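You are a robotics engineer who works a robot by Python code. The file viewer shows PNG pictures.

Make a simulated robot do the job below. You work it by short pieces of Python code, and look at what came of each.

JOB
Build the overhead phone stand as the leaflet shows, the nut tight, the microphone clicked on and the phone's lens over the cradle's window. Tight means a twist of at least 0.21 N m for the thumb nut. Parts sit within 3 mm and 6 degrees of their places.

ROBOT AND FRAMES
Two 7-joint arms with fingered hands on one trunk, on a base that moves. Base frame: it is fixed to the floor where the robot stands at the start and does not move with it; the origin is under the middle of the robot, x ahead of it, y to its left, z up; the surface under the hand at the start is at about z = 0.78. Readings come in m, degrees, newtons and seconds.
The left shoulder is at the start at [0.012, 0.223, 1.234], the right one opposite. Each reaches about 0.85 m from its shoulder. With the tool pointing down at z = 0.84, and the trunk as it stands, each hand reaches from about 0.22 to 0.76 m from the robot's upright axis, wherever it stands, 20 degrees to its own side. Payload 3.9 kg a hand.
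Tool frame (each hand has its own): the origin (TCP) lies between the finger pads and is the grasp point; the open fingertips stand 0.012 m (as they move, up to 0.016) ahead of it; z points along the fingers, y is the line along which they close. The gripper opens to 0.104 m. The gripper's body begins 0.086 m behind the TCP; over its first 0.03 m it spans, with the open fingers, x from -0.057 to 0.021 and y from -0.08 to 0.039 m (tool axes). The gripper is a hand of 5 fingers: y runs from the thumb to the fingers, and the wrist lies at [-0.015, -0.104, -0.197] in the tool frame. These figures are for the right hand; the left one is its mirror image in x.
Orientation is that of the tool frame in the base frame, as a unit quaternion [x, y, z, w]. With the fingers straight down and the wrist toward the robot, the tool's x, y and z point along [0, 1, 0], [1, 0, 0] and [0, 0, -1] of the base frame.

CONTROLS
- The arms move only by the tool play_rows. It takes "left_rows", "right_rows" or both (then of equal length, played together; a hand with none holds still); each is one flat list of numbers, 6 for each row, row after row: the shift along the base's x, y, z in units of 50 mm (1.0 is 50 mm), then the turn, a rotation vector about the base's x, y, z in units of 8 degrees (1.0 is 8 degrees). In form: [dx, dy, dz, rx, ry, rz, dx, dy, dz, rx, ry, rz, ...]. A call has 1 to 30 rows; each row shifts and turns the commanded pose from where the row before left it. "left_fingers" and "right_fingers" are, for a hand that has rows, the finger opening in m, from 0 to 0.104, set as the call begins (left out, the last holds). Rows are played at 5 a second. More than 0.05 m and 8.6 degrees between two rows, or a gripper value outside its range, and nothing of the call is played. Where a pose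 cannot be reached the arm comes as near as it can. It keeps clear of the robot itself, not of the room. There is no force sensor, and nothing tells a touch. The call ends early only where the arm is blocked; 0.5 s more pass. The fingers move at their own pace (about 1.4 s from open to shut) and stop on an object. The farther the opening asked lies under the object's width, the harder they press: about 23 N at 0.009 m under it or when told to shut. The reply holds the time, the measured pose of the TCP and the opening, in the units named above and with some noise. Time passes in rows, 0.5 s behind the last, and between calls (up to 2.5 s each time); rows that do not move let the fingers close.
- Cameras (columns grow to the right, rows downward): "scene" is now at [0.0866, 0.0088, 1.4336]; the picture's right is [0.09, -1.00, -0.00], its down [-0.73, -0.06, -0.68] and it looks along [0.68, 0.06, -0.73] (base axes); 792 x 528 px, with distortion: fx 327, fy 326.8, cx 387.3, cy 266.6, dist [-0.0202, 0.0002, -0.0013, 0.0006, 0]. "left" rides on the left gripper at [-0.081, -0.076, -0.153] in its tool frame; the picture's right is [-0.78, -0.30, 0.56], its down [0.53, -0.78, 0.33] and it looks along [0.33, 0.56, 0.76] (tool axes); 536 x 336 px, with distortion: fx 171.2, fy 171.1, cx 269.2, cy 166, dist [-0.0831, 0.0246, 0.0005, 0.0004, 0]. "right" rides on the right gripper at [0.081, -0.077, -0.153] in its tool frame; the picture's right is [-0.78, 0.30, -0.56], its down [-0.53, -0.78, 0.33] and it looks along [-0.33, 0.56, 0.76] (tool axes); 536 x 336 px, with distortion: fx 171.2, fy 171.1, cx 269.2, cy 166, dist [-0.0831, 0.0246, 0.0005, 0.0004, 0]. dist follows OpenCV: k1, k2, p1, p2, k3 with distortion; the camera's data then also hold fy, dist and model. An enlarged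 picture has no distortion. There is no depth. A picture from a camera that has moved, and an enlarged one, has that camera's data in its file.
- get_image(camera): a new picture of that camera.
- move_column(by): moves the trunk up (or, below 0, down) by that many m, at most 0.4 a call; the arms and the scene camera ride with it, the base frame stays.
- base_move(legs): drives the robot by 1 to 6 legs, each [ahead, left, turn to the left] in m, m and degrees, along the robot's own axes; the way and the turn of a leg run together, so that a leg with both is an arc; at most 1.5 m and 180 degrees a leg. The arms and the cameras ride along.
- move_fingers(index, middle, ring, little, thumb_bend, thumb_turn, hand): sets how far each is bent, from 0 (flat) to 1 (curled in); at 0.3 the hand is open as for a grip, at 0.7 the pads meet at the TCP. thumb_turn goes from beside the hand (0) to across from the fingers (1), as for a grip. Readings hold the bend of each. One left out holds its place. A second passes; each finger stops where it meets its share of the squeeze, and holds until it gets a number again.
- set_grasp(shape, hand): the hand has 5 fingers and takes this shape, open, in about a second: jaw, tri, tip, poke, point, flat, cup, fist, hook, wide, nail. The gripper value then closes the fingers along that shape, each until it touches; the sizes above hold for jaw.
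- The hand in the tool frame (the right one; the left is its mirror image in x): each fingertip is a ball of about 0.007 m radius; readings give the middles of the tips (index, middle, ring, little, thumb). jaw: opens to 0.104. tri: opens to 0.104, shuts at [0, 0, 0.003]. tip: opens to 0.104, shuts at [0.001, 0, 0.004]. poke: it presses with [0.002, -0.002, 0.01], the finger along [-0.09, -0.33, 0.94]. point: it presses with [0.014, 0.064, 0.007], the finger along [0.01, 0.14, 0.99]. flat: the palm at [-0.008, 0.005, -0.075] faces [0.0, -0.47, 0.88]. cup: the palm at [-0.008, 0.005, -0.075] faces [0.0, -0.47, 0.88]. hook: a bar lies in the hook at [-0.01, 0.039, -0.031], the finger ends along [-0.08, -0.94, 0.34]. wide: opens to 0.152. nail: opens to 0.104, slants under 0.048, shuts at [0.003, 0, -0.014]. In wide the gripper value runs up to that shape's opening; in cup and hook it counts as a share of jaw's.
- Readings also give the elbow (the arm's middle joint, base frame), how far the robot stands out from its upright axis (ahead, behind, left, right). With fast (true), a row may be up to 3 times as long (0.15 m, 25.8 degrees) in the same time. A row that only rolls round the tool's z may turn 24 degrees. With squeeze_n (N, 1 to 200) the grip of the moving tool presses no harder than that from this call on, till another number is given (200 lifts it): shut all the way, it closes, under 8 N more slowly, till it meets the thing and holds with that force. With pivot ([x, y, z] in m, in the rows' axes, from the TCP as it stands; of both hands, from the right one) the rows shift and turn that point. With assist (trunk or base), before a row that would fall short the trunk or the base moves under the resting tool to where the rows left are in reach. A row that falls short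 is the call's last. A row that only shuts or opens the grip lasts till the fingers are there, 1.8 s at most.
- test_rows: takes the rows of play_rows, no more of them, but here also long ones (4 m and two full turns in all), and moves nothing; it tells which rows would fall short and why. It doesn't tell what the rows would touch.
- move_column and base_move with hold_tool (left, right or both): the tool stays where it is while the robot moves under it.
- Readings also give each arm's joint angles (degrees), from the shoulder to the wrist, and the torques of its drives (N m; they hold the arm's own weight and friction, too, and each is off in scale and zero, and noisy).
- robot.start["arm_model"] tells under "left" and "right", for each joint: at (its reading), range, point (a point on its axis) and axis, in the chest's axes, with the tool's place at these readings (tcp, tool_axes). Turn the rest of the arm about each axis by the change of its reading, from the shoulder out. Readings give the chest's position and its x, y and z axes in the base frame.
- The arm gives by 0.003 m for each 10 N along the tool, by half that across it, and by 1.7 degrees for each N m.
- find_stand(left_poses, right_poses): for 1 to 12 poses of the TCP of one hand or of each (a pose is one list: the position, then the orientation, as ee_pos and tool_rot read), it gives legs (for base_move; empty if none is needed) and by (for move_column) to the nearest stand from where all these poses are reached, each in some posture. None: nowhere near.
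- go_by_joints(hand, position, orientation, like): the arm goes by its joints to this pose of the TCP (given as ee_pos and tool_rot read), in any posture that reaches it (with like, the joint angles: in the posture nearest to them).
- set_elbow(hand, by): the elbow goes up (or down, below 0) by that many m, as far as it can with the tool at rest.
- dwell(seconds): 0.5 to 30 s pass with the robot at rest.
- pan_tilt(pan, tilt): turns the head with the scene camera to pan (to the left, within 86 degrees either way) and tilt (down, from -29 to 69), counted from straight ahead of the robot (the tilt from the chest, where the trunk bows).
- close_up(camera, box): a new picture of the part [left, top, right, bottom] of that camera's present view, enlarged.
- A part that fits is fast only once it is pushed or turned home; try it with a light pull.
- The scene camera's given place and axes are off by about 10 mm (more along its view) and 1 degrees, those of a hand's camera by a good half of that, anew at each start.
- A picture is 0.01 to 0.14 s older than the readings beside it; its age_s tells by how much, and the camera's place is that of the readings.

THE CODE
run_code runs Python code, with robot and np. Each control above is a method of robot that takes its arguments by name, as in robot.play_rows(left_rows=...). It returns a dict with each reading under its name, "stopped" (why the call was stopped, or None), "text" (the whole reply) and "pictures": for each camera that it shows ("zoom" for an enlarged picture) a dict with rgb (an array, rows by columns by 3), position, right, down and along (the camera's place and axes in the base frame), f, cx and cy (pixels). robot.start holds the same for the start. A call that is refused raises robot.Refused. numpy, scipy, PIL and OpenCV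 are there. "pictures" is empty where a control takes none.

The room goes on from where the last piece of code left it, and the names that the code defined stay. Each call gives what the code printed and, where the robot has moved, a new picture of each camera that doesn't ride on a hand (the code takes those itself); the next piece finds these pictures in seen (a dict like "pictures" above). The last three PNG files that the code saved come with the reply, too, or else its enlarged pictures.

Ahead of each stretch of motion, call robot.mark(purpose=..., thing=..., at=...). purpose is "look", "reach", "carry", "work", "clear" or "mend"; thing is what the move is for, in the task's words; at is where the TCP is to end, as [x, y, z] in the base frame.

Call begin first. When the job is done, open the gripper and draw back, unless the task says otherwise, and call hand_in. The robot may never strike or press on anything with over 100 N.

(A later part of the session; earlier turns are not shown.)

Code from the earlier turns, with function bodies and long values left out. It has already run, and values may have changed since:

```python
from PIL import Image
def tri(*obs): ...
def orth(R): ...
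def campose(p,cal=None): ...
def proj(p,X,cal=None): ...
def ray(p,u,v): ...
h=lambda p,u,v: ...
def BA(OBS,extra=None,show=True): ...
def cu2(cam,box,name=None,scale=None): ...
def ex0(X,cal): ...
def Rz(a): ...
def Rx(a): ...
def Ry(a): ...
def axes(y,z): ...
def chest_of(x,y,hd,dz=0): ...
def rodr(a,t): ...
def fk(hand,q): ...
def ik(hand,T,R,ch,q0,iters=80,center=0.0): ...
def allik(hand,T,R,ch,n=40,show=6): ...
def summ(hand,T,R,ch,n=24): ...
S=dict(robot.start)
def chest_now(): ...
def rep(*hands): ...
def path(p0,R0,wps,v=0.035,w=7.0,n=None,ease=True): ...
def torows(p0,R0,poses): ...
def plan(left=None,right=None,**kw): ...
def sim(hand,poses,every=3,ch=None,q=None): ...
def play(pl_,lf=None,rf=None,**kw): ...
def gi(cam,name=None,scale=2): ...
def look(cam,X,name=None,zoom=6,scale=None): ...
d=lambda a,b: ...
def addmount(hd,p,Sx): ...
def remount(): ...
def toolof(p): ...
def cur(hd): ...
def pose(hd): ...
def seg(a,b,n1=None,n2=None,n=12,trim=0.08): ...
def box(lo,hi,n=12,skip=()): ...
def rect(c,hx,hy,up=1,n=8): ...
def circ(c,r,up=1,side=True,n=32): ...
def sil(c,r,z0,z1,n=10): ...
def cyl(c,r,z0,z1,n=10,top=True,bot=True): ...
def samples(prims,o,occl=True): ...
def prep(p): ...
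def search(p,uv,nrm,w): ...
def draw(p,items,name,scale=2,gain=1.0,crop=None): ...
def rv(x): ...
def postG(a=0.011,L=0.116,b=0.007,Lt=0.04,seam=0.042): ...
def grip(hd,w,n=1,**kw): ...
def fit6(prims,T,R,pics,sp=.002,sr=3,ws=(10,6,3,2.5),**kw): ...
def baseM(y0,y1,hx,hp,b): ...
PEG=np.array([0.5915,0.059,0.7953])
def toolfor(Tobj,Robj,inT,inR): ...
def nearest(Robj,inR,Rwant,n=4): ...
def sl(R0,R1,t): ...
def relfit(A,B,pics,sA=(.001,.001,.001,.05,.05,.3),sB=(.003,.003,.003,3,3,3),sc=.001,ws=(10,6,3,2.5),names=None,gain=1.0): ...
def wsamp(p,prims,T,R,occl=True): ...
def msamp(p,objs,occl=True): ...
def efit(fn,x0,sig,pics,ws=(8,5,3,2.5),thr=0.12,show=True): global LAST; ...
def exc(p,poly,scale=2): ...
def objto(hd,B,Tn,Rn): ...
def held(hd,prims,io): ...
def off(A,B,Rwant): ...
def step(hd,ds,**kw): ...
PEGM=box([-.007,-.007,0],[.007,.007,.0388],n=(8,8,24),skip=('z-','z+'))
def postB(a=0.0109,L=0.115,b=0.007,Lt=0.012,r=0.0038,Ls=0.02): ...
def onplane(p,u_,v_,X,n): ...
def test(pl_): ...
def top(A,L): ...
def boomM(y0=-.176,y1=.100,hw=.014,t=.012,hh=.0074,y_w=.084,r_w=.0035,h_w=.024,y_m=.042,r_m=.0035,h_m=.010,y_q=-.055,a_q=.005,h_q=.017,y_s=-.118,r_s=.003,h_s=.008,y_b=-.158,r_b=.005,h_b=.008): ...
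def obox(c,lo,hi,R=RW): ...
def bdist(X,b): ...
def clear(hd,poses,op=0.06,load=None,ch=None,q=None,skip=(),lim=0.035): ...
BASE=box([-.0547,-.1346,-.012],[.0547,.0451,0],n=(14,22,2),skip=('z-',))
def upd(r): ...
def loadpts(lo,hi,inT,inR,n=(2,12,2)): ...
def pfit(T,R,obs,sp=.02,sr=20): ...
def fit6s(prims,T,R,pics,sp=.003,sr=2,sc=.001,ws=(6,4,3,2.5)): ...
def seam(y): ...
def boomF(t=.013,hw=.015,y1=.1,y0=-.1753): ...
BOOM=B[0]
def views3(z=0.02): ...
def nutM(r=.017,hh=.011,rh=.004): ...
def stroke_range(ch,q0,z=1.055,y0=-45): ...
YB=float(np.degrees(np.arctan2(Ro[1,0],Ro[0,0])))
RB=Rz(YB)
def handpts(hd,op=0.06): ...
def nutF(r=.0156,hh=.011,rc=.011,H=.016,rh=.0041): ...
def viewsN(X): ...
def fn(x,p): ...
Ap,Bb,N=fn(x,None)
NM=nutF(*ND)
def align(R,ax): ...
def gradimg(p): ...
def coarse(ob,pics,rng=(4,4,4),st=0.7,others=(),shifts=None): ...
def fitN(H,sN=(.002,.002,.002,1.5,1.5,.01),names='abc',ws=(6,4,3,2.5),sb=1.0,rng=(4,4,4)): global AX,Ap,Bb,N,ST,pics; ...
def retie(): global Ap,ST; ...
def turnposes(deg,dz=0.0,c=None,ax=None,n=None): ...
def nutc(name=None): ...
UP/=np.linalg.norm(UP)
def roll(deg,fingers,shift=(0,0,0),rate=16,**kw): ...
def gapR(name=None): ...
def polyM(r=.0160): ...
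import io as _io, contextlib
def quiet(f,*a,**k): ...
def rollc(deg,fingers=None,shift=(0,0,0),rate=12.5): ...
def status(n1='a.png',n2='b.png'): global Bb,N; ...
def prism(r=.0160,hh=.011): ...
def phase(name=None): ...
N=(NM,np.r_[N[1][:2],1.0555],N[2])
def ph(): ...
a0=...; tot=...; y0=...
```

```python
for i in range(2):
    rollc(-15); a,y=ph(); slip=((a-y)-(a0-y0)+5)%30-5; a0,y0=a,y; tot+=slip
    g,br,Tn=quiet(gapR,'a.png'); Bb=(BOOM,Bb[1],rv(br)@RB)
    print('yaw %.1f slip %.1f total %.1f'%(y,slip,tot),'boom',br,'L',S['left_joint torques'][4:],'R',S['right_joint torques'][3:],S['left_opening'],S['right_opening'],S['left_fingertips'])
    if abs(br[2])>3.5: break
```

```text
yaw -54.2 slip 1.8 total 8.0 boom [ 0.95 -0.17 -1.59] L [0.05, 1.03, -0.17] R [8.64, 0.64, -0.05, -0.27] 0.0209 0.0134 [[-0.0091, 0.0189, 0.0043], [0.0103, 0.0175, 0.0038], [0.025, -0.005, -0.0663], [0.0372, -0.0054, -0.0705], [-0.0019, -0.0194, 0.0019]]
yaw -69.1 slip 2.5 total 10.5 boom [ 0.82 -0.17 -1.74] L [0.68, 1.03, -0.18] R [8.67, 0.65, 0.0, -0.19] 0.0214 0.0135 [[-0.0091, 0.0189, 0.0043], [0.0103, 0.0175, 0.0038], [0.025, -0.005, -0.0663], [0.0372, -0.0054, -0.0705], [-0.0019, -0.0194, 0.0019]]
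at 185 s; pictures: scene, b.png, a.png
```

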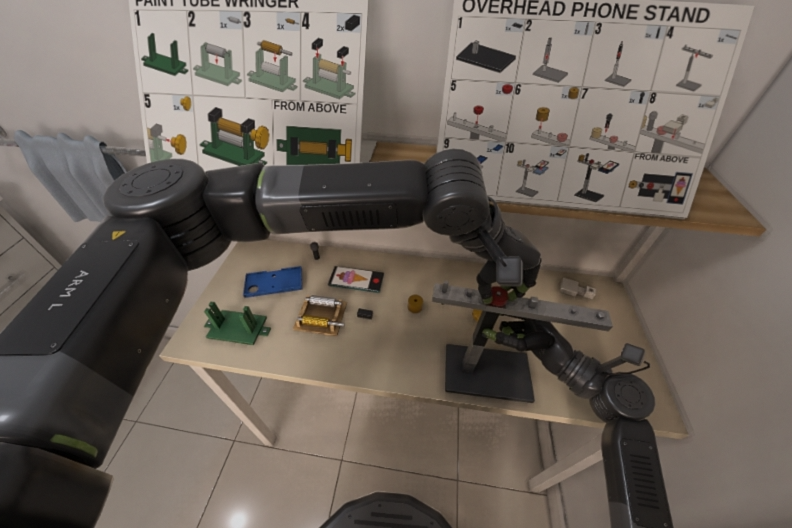

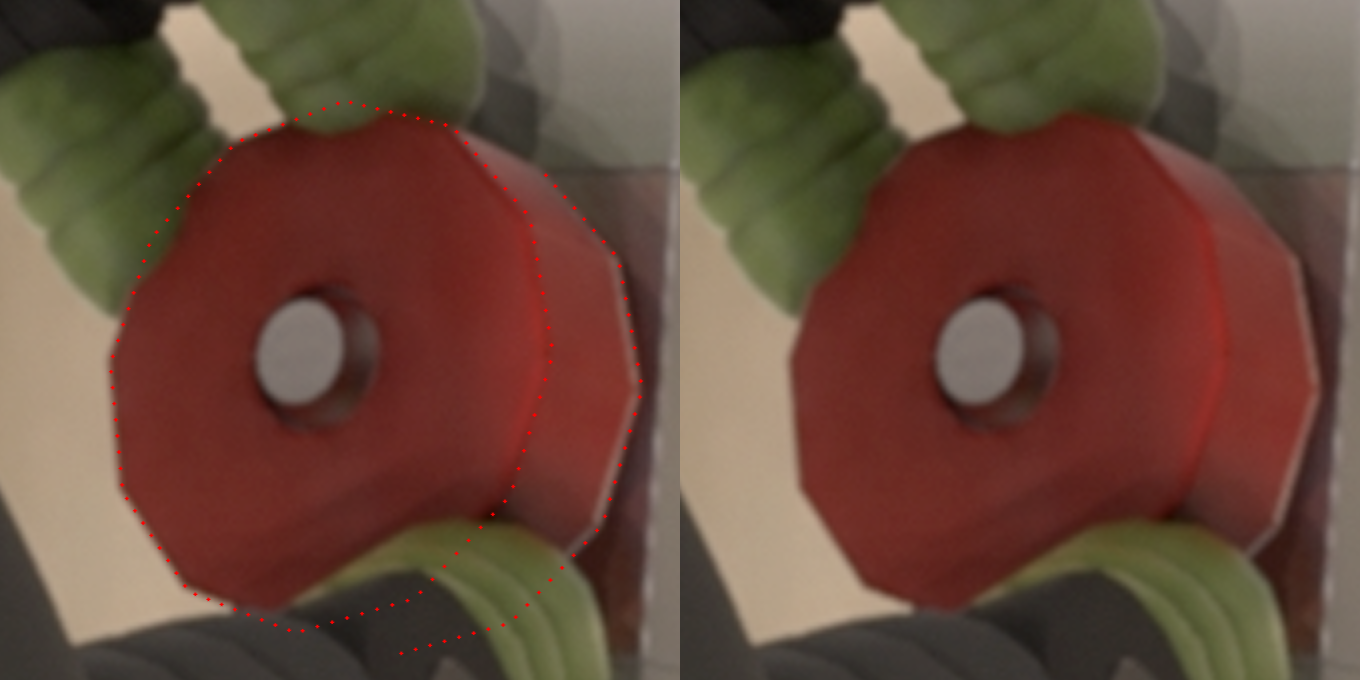

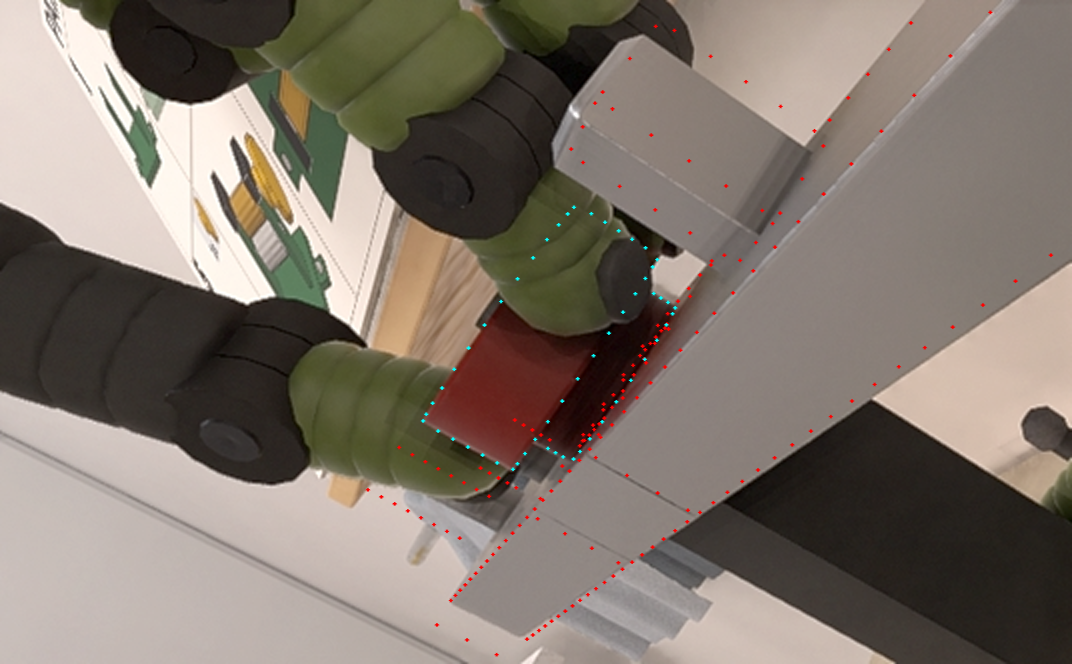

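```python
import inspect
rep('left','right')
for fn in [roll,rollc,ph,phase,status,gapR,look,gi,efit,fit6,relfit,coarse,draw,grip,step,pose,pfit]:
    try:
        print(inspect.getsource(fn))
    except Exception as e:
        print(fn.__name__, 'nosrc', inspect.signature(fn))
```

```text
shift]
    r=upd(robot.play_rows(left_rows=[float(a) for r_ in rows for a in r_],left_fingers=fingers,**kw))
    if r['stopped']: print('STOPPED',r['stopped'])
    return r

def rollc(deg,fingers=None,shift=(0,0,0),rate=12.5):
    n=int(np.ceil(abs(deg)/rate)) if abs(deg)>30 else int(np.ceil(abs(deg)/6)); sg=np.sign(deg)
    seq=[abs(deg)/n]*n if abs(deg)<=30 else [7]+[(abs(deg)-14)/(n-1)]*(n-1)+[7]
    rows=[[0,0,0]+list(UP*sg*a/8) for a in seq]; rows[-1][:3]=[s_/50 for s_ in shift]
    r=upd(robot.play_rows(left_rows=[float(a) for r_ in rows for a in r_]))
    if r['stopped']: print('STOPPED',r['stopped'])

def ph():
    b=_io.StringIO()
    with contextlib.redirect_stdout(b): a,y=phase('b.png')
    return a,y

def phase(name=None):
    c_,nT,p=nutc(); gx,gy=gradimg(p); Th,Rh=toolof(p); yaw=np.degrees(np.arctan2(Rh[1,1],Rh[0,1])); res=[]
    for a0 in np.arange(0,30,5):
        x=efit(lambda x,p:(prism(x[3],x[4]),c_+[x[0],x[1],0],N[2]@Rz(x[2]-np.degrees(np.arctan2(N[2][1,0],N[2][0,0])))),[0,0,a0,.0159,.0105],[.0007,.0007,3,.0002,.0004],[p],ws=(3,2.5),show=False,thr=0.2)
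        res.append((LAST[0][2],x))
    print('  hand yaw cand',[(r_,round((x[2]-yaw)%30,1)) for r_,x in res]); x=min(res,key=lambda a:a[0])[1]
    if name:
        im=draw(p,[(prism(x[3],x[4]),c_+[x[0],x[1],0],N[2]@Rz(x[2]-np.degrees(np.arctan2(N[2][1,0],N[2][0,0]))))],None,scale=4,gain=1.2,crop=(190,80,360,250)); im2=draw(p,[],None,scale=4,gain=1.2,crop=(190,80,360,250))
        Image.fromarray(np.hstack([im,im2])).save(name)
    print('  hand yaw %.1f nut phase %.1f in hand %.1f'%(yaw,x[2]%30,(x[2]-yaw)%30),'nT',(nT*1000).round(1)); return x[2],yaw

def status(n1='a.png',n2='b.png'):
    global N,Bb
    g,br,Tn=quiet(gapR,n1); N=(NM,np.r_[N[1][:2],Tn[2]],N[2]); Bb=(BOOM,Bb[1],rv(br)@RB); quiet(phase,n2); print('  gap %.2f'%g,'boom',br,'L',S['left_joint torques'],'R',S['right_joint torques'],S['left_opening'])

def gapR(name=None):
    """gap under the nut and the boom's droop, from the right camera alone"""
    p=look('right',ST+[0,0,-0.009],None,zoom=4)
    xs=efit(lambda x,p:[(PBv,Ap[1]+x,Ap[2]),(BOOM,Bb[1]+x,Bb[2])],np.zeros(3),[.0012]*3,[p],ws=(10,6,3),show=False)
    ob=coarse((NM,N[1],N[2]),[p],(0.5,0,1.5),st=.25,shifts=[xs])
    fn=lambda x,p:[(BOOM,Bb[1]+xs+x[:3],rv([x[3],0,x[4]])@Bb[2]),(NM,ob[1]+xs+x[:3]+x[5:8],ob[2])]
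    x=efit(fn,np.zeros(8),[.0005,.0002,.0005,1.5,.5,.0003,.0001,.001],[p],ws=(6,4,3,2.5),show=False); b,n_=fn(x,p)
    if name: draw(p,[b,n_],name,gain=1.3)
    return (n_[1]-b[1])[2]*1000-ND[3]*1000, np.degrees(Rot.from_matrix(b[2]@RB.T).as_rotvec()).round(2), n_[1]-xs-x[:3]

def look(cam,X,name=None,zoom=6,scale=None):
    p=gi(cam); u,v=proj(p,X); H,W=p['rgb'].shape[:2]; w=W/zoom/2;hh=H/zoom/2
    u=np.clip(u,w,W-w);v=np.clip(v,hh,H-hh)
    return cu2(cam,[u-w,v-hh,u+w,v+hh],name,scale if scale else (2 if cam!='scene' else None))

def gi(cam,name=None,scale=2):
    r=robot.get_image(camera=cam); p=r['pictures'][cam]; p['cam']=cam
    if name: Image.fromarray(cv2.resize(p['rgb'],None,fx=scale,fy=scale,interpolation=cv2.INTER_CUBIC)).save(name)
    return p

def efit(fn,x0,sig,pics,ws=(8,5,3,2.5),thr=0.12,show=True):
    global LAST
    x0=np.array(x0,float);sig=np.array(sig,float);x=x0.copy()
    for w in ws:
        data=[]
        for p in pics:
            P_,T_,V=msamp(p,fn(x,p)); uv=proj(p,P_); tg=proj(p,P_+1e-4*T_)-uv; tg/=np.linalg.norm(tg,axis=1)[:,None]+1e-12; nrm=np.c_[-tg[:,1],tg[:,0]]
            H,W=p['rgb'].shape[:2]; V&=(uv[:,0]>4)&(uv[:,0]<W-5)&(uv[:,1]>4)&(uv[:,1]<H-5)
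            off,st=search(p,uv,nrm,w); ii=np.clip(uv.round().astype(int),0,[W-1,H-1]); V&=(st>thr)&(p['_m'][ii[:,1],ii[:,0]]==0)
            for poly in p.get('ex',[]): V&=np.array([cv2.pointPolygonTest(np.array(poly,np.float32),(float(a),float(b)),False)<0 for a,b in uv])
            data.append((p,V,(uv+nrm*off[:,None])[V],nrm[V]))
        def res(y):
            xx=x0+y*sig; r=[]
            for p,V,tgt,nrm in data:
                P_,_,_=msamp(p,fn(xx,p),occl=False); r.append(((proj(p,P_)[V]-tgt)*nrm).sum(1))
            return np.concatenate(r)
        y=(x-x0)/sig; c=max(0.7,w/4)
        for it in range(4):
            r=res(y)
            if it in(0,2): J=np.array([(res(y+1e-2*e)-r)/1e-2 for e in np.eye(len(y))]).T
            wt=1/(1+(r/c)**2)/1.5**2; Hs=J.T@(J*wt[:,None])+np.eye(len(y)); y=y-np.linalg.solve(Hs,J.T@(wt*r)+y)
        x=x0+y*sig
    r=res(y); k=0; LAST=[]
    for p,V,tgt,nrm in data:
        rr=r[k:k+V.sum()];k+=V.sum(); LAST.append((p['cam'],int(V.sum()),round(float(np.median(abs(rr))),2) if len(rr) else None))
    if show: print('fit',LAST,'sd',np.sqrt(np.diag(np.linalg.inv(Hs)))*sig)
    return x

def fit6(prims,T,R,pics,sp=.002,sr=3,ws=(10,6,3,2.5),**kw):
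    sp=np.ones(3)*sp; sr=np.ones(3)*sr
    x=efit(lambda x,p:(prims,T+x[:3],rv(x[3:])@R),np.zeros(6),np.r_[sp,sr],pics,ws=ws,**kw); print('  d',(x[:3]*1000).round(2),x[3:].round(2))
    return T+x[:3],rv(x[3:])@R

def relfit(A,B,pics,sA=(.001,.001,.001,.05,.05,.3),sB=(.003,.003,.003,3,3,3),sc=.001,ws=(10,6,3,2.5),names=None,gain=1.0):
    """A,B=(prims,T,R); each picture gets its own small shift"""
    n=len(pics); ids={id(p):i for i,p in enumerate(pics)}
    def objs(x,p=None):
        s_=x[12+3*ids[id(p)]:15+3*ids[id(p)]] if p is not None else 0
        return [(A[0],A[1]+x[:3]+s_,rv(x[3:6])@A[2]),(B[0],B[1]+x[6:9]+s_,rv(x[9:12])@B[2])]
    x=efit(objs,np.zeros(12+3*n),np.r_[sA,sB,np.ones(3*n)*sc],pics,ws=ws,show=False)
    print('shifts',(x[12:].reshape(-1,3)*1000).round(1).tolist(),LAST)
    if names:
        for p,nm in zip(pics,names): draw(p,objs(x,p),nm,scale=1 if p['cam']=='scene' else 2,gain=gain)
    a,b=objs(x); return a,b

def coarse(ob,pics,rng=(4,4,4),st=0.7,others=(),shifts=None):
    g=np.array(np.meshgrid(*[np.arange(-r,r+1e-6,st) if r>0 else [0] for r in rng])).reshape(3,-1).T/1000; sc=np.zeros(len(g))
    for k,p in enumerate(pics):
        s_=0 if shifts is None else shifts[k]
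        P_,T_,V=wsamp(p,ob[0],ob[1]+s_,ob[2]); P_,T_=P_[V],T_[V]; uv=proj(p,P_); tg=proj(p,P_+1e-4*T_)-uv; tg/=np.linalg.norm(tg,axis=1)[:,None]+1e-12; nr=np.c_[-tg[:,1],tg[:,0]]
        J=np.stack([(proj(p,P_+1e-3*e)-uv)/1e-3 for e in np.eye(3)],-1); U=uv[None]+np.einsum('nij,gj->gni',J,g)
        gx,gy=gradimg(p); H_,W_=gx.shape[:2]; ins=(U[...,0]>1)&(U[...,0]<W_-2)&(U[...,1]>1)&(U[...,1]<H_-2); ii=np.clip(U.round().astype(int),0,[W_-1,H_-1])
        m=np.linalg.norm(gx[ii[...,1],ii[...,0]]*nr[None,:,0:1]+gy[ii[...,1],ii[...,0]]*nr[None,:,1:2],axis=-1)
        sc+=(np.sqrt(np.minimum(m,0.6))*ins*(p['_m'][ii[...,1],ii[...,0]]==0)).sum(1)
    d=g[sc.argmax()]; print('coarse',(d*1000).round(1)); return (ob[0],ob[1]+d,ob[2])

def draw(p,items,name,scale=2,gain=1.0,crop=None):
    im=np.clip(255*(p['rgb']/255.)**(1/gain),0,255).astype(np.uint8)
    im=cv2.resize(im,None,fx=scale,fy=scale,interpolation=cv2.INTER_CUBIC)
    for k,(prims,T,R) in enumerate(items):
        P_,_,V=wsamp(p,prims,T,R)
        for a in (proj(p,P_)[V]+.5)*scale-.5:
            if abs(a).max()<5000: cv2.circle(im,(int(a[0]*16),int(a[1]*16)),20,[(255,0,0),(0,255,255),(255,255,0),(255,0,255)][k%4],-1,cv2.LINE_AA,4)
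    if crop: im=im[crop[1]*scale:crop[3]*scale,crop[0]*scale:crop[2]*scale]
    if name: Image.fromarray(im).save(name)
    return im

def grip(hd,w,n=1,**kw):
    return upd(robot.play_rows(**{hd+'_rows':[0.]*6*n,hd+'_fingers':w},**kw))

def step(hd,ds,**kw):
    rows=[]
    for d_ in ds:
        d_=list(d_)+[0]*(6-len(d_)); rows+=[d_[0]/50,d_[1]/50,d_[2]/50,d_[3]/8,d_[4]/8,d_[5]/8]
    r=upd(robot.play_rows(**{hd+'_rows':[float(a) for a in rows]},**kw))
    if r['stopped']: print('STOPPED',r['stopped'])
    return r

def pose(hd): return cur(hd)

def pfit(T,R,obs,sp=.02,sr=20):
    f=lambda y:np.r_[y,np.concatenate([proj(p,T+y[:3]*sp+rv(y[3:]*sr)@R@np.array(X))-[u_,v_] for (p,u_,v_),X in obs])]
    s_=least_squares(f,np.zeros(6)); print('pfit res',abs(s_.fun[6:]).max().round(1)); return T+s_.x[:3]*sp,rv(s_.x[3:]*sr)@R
at 185 s; pictures: none, as the robot has not moved
```

```python
rep('left','right')
print(Ap[1],Bb[1],N[1],YB)
ps=gi('scene','s.png')
pb=look('scene',np.array([0.589,0.057,0.79]),'a.png',zoom=3)
pt=look('scene',np.array([0.587,0.03,1.04]),'b.png',zoom=2)
print(S['left_opening'],S['right_opening'])
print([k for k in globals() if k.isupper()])
print(BASE)
```

```text
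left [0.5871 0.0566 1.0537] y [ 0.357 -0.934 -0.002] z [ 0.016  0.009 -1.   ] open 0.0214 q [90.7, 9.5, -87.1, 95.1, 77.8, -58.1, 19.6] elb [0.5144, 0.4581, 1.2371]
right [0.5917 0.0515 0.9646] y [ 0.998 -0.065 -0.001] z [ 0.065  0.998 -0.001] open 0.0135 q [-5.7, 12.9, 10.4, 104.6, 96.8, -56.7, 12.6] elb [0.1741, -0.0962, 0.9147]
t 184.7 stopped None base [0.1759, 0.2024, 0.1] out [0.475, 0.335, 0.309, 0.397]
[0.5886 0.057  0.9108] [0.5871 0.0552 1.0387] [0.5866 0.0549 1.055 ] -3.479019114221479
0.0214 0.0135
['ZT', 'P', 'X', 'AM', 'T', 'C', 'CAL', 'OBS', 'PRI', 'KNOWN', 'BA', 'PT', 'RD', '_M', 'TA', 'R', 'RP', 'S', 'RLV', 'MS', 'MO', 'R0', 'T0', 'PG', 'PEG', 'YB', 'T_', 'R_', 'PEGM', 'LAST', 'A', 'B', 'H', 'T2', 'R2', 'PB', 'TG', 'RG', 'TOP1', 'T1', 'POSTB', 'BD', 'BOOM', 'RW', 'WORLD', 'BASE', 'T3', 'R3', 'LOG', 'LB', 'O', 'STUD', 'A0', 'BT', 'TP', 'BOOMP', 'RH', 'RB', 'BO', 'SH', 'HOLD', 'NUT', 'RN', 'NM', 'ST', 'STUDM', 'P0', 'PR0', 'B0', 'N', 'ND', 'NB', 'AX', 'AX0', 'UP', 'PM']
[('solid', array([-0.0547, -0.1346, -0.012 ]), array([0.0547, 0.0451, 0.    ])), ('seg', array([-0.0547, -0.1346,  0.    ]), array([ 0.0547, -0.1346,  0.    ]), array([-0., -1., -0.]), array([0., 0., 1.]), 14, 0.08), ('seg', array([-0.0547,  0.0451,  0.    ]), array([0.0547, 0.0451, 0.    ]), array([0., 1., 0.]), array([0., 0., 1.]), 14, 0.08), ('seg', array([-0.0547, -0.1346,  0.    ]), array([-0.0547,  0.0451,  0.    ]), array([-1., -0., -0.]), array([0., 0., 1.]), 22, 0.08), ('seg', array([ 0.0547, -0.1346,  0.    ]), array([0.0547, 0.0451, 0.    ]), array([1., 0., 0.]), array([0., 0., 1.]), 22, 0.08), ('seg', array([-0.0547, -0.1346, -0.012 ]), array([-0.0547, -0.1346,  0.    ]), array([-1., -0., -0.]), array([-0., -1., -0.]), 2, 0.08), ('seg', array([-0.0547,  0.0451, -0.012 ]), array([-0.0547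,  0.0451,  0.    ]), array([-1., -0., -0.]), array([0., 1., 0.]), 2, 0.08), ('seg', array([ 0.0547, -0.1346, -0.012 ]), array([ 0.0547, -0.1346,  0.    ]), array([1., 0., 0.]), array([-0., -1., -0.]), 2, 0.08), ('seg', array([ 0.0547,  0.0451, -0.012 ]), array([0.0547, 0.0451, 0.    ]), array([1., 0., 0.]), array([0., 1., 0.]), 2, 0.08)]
at 185 s; pictures: s.png, a.png, b.png
```

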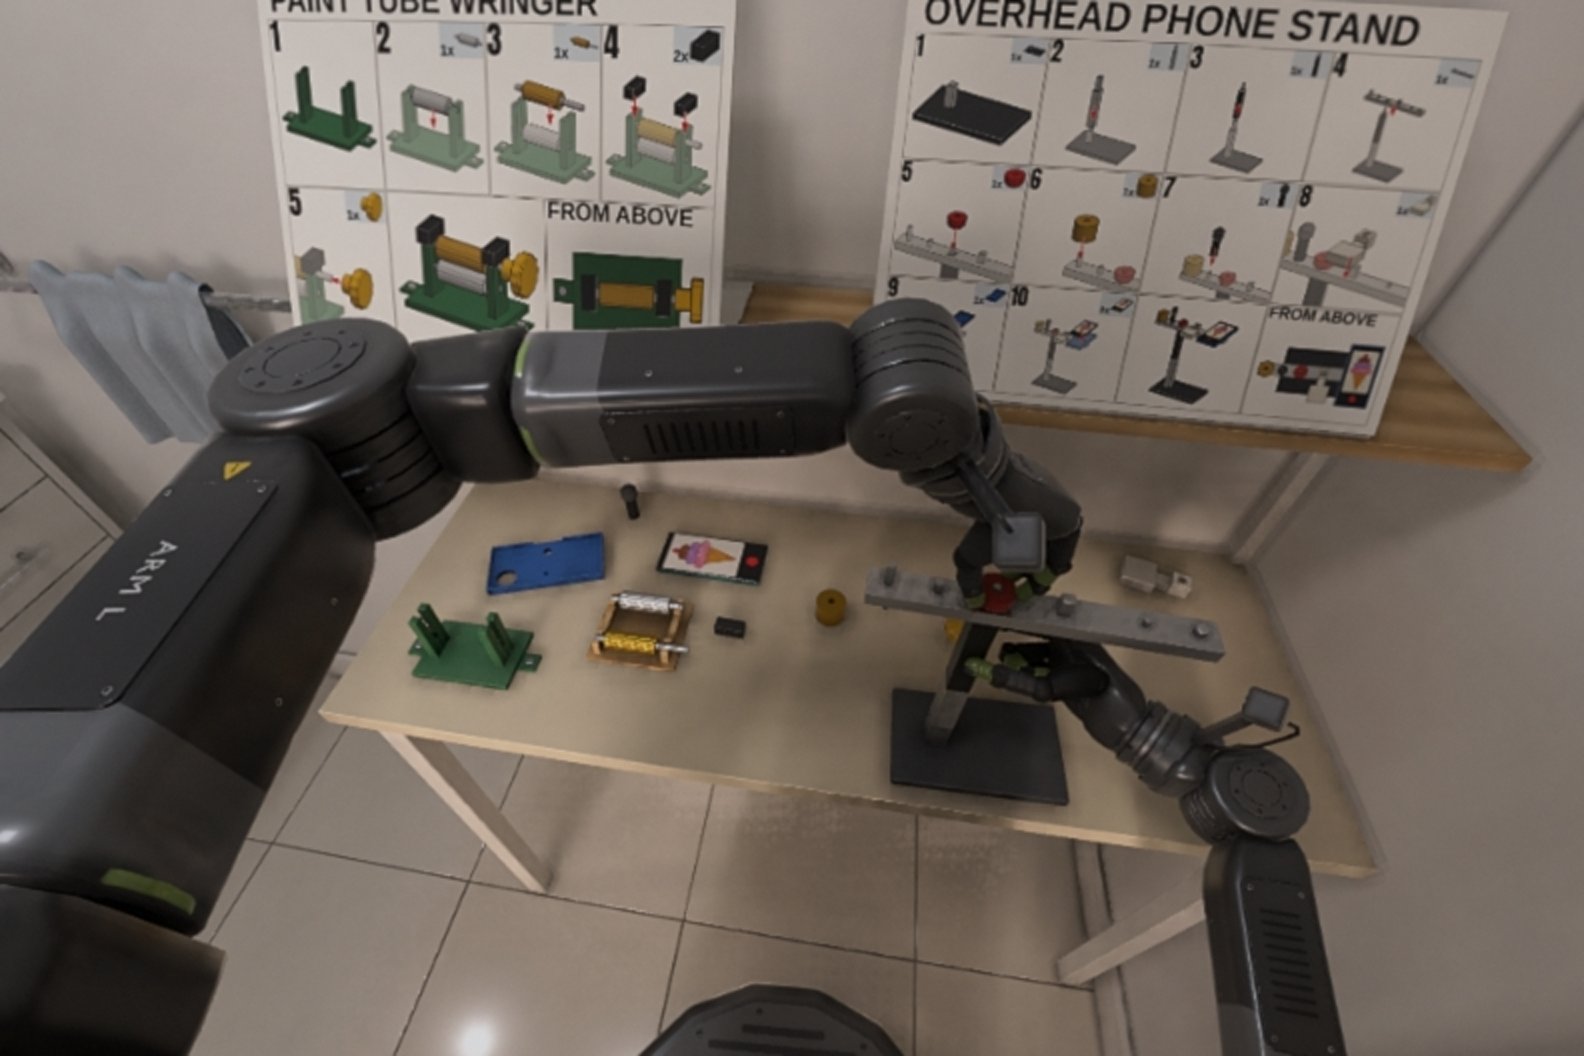

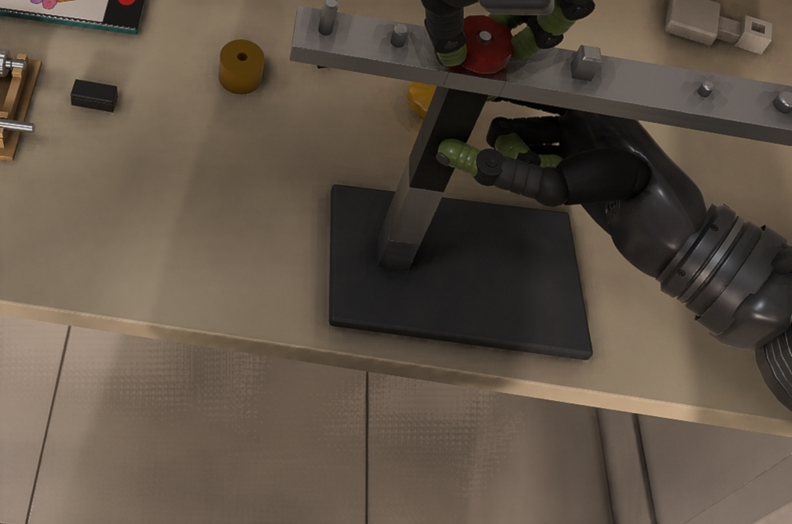

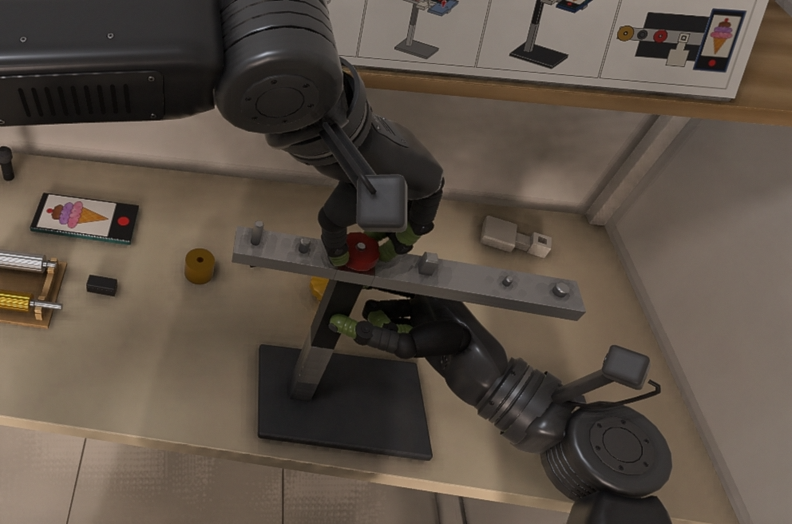

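```python
print(PEG, PEGM if 'PEGM' in globals() and len(str(PEGM))<300 else '')
Tb0=np.array([0.5897,0.059,0.795])
for y0 in (-3.5,-6):
    x=efit(lambda x,p:(BASE,Tb0+[x[0],x[1],0],Rz(y0+x[2])),np.zeros(3),[.004,.004,3],[pb],ws=(14,8,4,2.5)); print('base',Tb0+[x[0],x[1],0],y0+x[2])
draw(pb,[(BASE,Tb0+[x[0],x[1],0],Rz(y0+x[2]))],'a.png',scale=2,gain=1.3)
for y0 in (-3.5,-6,-8):
    x=efit(lambda x,p:(BOOM,Bb[1]+[x[0],x[1],0],Rz(y0+x[2])@Rx(x[3])),np.zeros(4),[.004,.004,3,1],[pt],ws=(12,8,4,2.5)); print('boom',Bb[1]+[x[0],x[1],0],y0+x[2],x[3])
draw(pt,[(BOOM,Bb[1]+[x[0],x[1],0],Rz(y0+x[2])@Rx(x[3]))],'b.png',scale=2,gain=1.3)
pr=gi('right','c.png')
print(S['left_joint torques'],S['right_joint torques'])
```

```text
[0.5915 0.059  0.7953] 
fit [('scene', 60, 0.12)] sd [0.0003 0.0002 0.2225]
base [0.5853 0.0601 0.795 ] -3.4636123339397287
fit [('scene', 60, 0.13)] sd [0.0003 0.0002 0.2228]
base [0.5853 0.0601 0.795 ] -3.4814145720205167
fit [('scene', 297, 0.29)] sd [0.0002 0.0002 0.1487 0.1673]
boom [0.5865 0.057  1.0387] -7.180541816179737 0.8127263389846057
fit [('scene', 296, 0.3)] sd [0.0002 0.0002 0.149  0.1673]
boom [0.5865 0.0569 1.0387] -7.193991510765938 0.8010748684482084
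fit [('scene', 295, 0.3)] sd [0.0002 0.0002 0.1492 0.1674]
boom [0.5865 0.0569 1.0387] -7.198620718237521 0.797497089552378
[15.36, -1.19, 7.83, 1.37, 0.68, 1.03, -0.18] [5.65, 3.38, 1.84, 8.67, 0.65, 0.0, -0.19]
at 185 s; pictures: a.png, b.png, c.png
```

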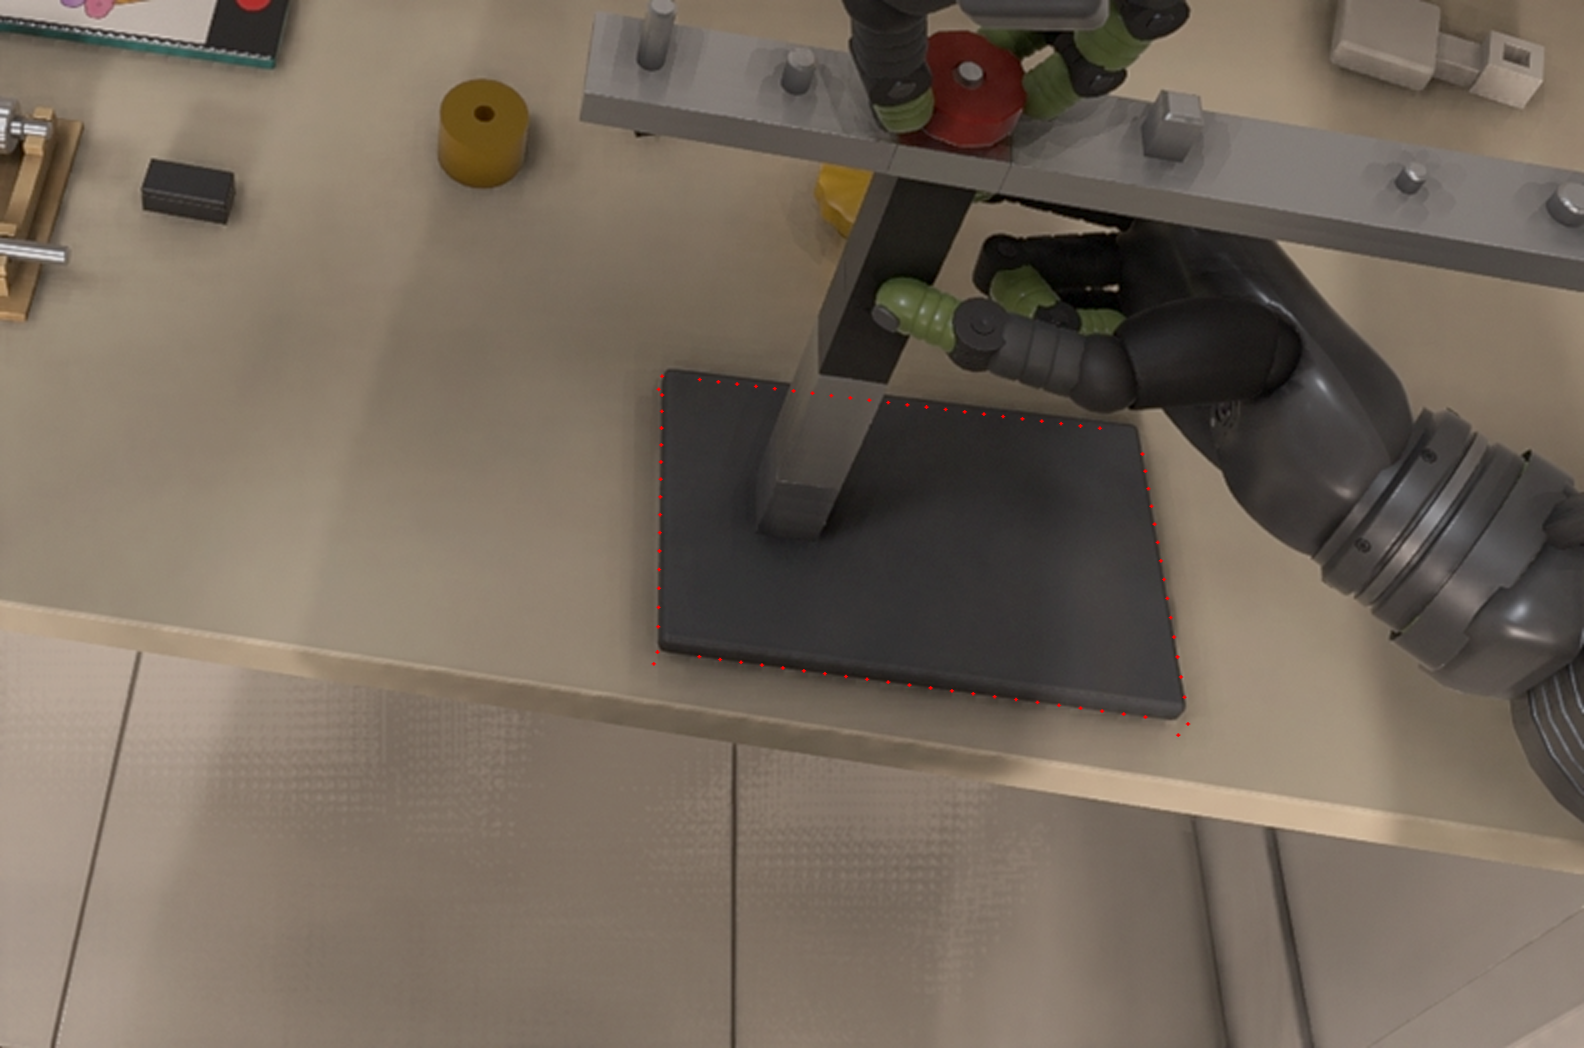

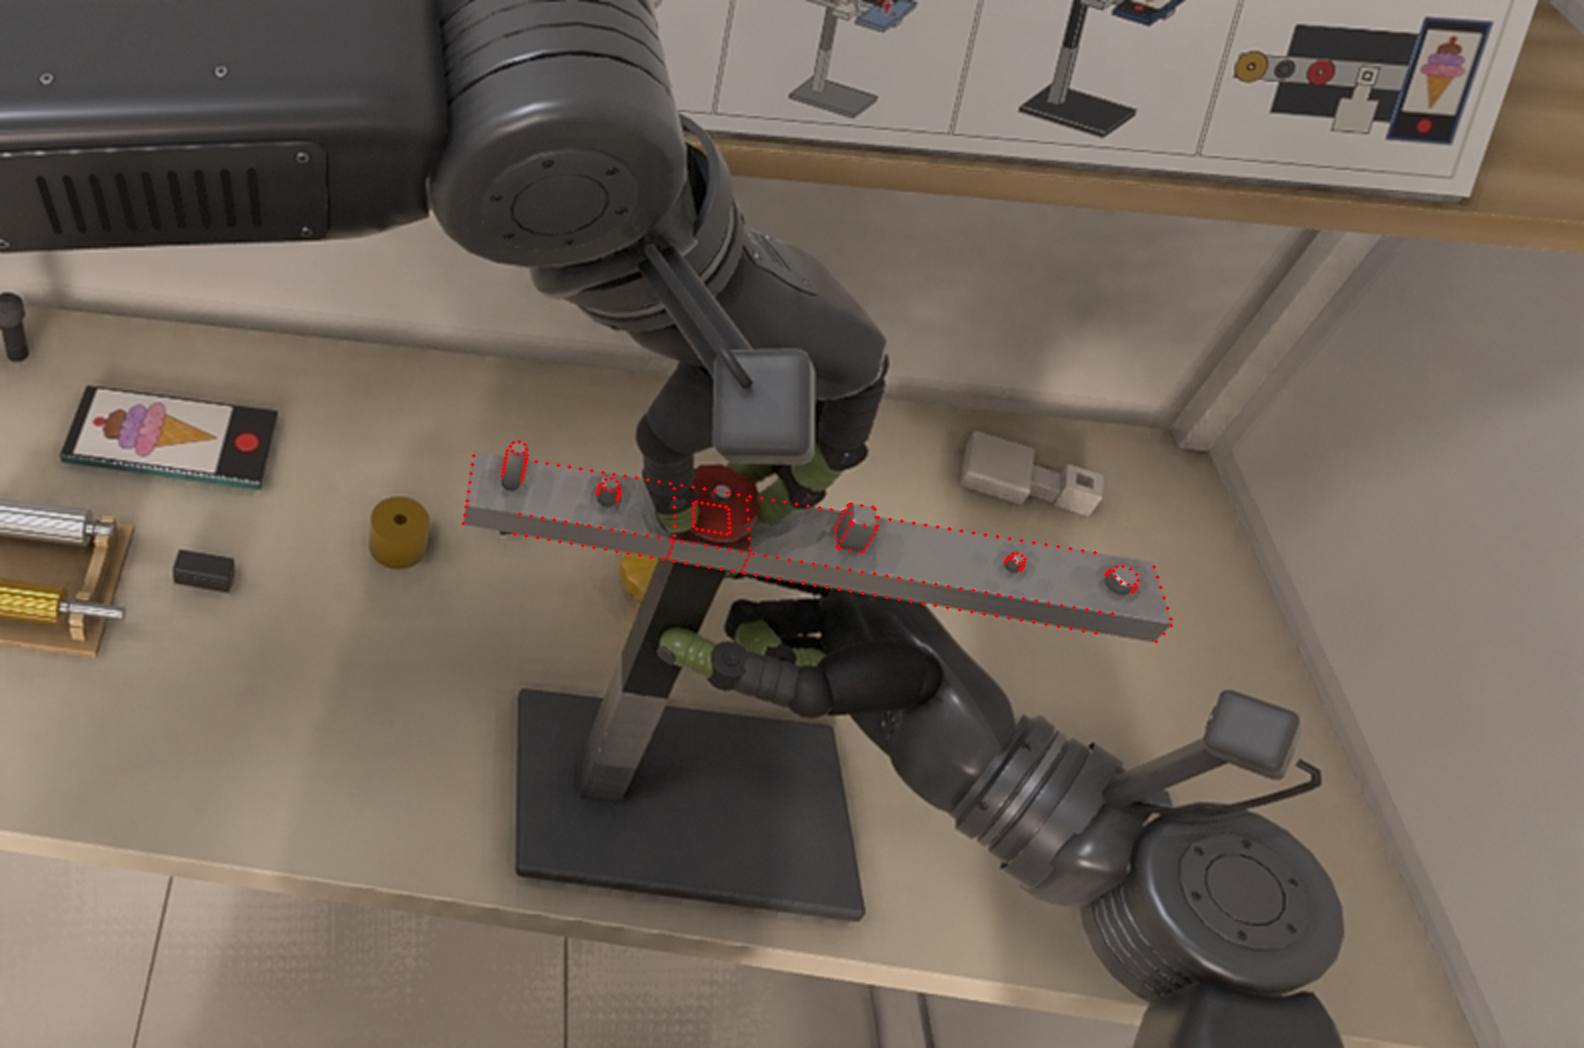

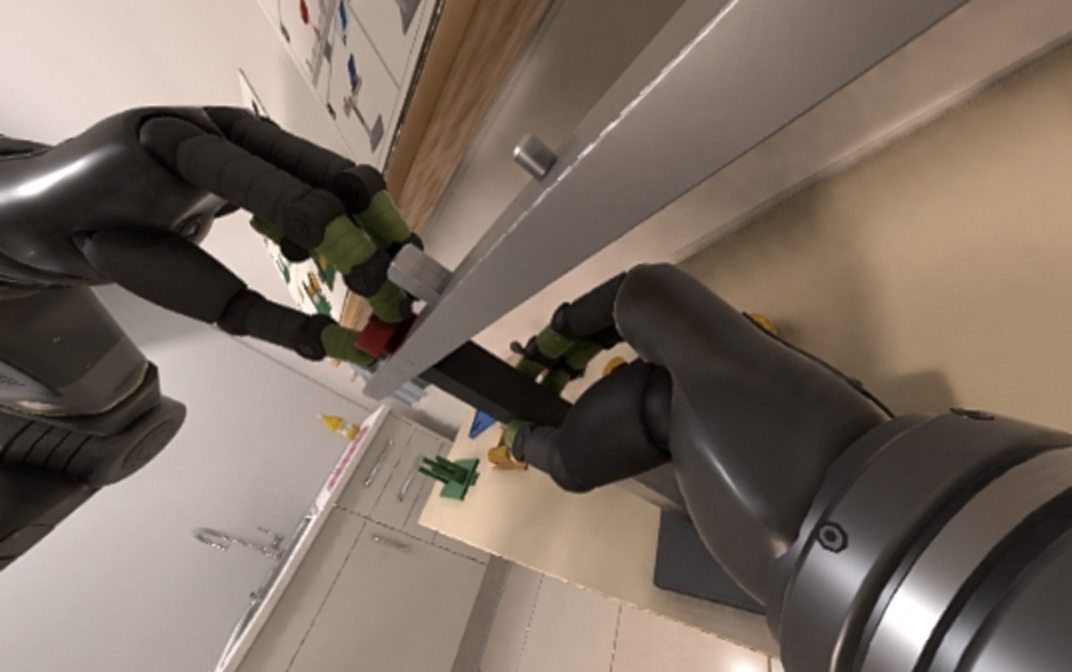

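```python
def yaws(names=(None,None),yb=-3.5,ym=None):
    global YM
    ym=YM if ym is None else ym
    pb=look('scene',np.array([0.589,0.057,0.79]),None,zoom=3); pt=look('scene',np.array([0.587,0.03,1.04]),None,zoom=2)
    Tb0=np.array([0.5853,0.060,0.795]); best=None
    for y0 in (yb,yb-3):
        x=efit(lambda x,p:(BASE,Tb0+[x[0],x[1],0],Rz(y0+x[2])),np.zeros(3),[.004,.004,3],[pb],ws=(14,8,4,2.5),show=False)
        sc=LAST[0][2]/LAST[0][1]
        if best is None or sc<best[0]: best=(sc,Tb0+[x[0],x[1],0],y0+x[2],LAST[0])
    b=best; best=None
    if names[0]: draw(pb,[(BASE,b[1],Rz(b[2]))],names[0],scale=1,gain=1.3)
    for y0 in (ym+2,ym,ym-2.5):
        x=efit(lambda x,p:(BOOM,Bb[1]+[x[0],x[1],0],Rz(y0+x[2])@Rx(x[3])),np.zeros(4),[.004,.004,3,1],[pt],ws=(12,8,4,2.5),show=False)
        sc=LAST[0][2]/LAST[0][1]
        if best is None or sc<best[0]: best=(sc,Bb[1]+[x[0],x[1],0],y0+x[2],LAST[0],x[3])
    m=best; YM=m[2]
    if names[1]: draw(pt,[(BOOM,m[1],Rz(m[2])@Rx(m[4]))],names[1],scale=2,gain=1.3,crop=(200,180,620,400))
    print('base',b[1].round(4),round(b[2],2),b[3],'| boom',m[1].round(4),round(m[2],2),'rx',round(m[4],2),m[3])
    return b,m
YM=-7.2
print('before',ph())
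robot.mark(purpose='work',thing='thumb nut',at=[0.587,0.056,1.054])
rows=[[0]*6,[0]*6]+[[0,0,0]+list(UP*-6/8)]*2
r=upd(robot.play_rows(left_rows=[float(a) for r_ in rows for a in r_],right_rows=[0.]*24,squeeze_n=200))
rep('left','right'); print('after',ph()); yaws((None,'a.png')); print(S['left_joint torques'],S['right_joint torques'])
```

```text
before (np.float64(23.70243557249171), np.float64(-69.06552341818269))
left [0.5886 0.0564 1.0539] y [ 0.156 -0.988 -0.003] z [ 0.012  0.005 -1.   ] open 0.0209 q [89.4, 9.3, -85.4, 90.6, 87.9, -57.6, 0.4] elb [0.5161, 0.4593, 1.2291]
right [0.5902 0.0533 0.9646] y [ 0.998 -0.064  0.001] z [0.064 0.998 0.   ] open 0.0133 q [-5.6, 12.8, 10.4, 104.8, 96.8, -56.7, 12.7] elb [0.1741, -0.0955, 0.914]
t 185.9 stopped None base [0.1759, 0.2024, 0.1] out [0.475, 0.336, 0.313, 0.396]
after (np.float64(14.87712873822901), np.float64(-81.00532594870117))
base [0.5852 0.06   0.795 ] -3.42 ('scene', 60, 0.15) | boom [0.5865 0.0574 1.0387] -7.55 rx 0.62 ('scene', 301, 0.32)
[15.74, -2.37, 7.55, 1.69, 1.06, 0.63, -0.25] [4.5, 3.88, 2.03, 7.66, 0.28, 0.04, -0.31]
at 186 s; pictures: scene, b.png, a.png
```

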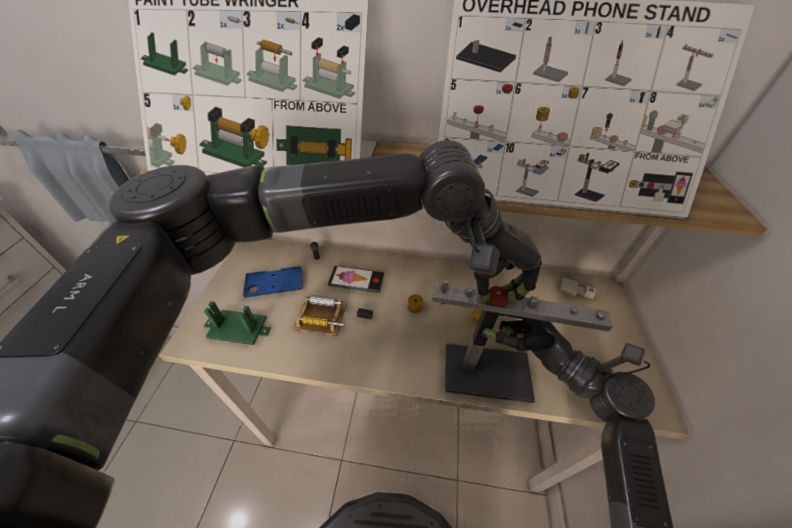

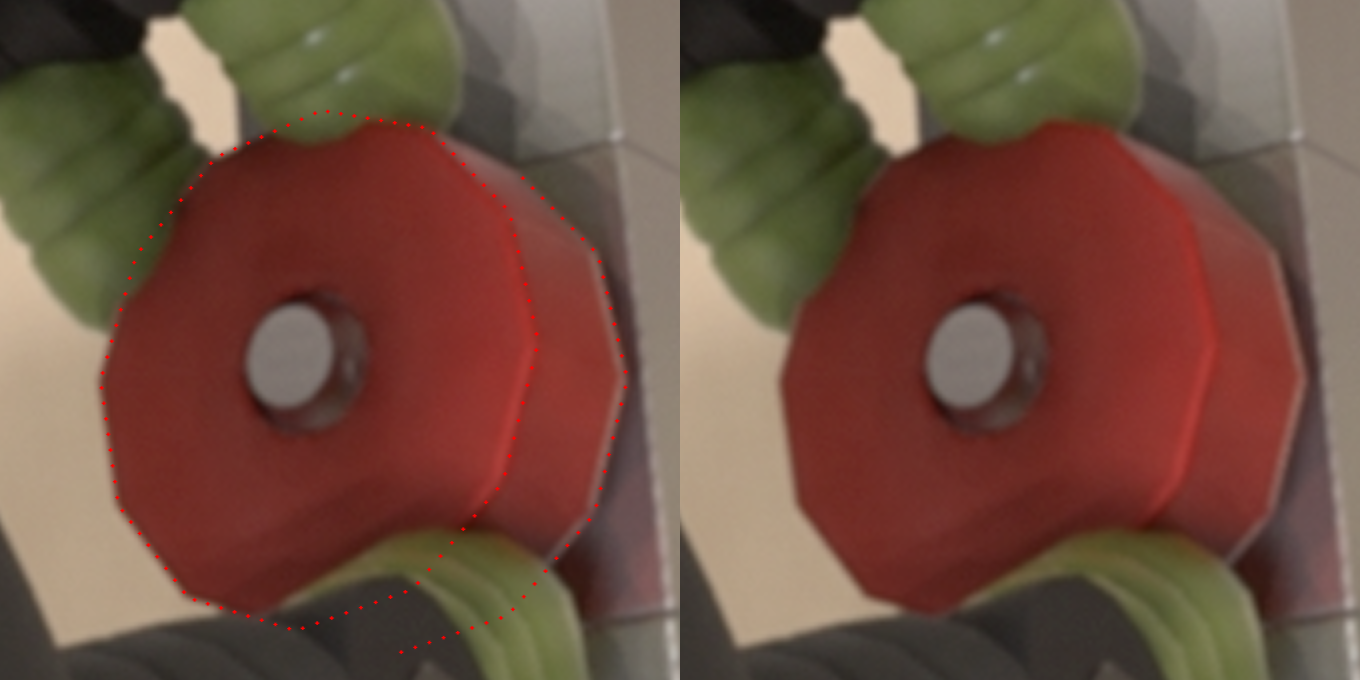

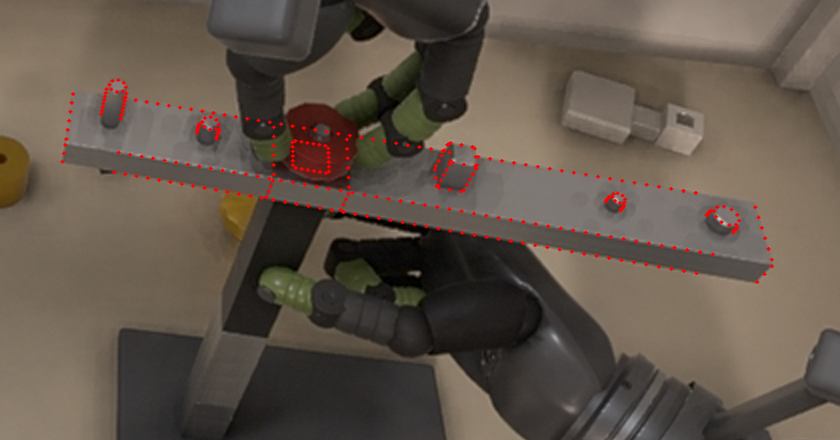

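```python
rollc(-15); rep('left'); print('after',ph()); yaws((None,'a.png')); print(S['left_joint torques'],S['right_joint torques'])
print({k:v for k,v in S.items() if 'left' in k and ('tip' in k or 'bend' in k or 'finger' in k)})
```

```text
left [0.5911 0.056  1.0542] y [-0.095 -0.995 -0.002] z [ 0.018  0.001 -1.   ] open 0.0208 q [86.7, 7.3, -81.7, 83.9, 97.4, -62.5, -22.0] elb [0.5145, 0.4483, 1.2159]
t 186.9 stopped None base [0.1759, 0.2024, 0.1] out [0.48, 0.335, 0.307, 0.396]
after (np.float64(4.697800391947699), np.float64(-95.44213751787487))
base [0.5853 0.0601 0.795 ] -3.44 ('scene', 63, 0.18) | boom [0.5865 0.0573 1.0387] -7.81 rx 0.67 ('scene', 294, 0.32)
[16.03, -3.15, 8.3, 3.31, 1.77, 0.49, -0.32] [4.95, 3.81, 2.12, 7.35, 0.17, 0.16, -0.28]
{'left_bend': [0.61, 0.63, 1.0, 1.0, 0.6, 1.0], 'left_fingertips': [[-0.0091, 0.0189, 0.0043], [0.0087, 0.0156, 0.0044], [0.025, -0.005, -0.0663], [0.0372, -0.0054, -0.0705], [-0.0012, -0.0196, 0.0037]]}
at 187 s; pictures: scene, b.png, a.png
```

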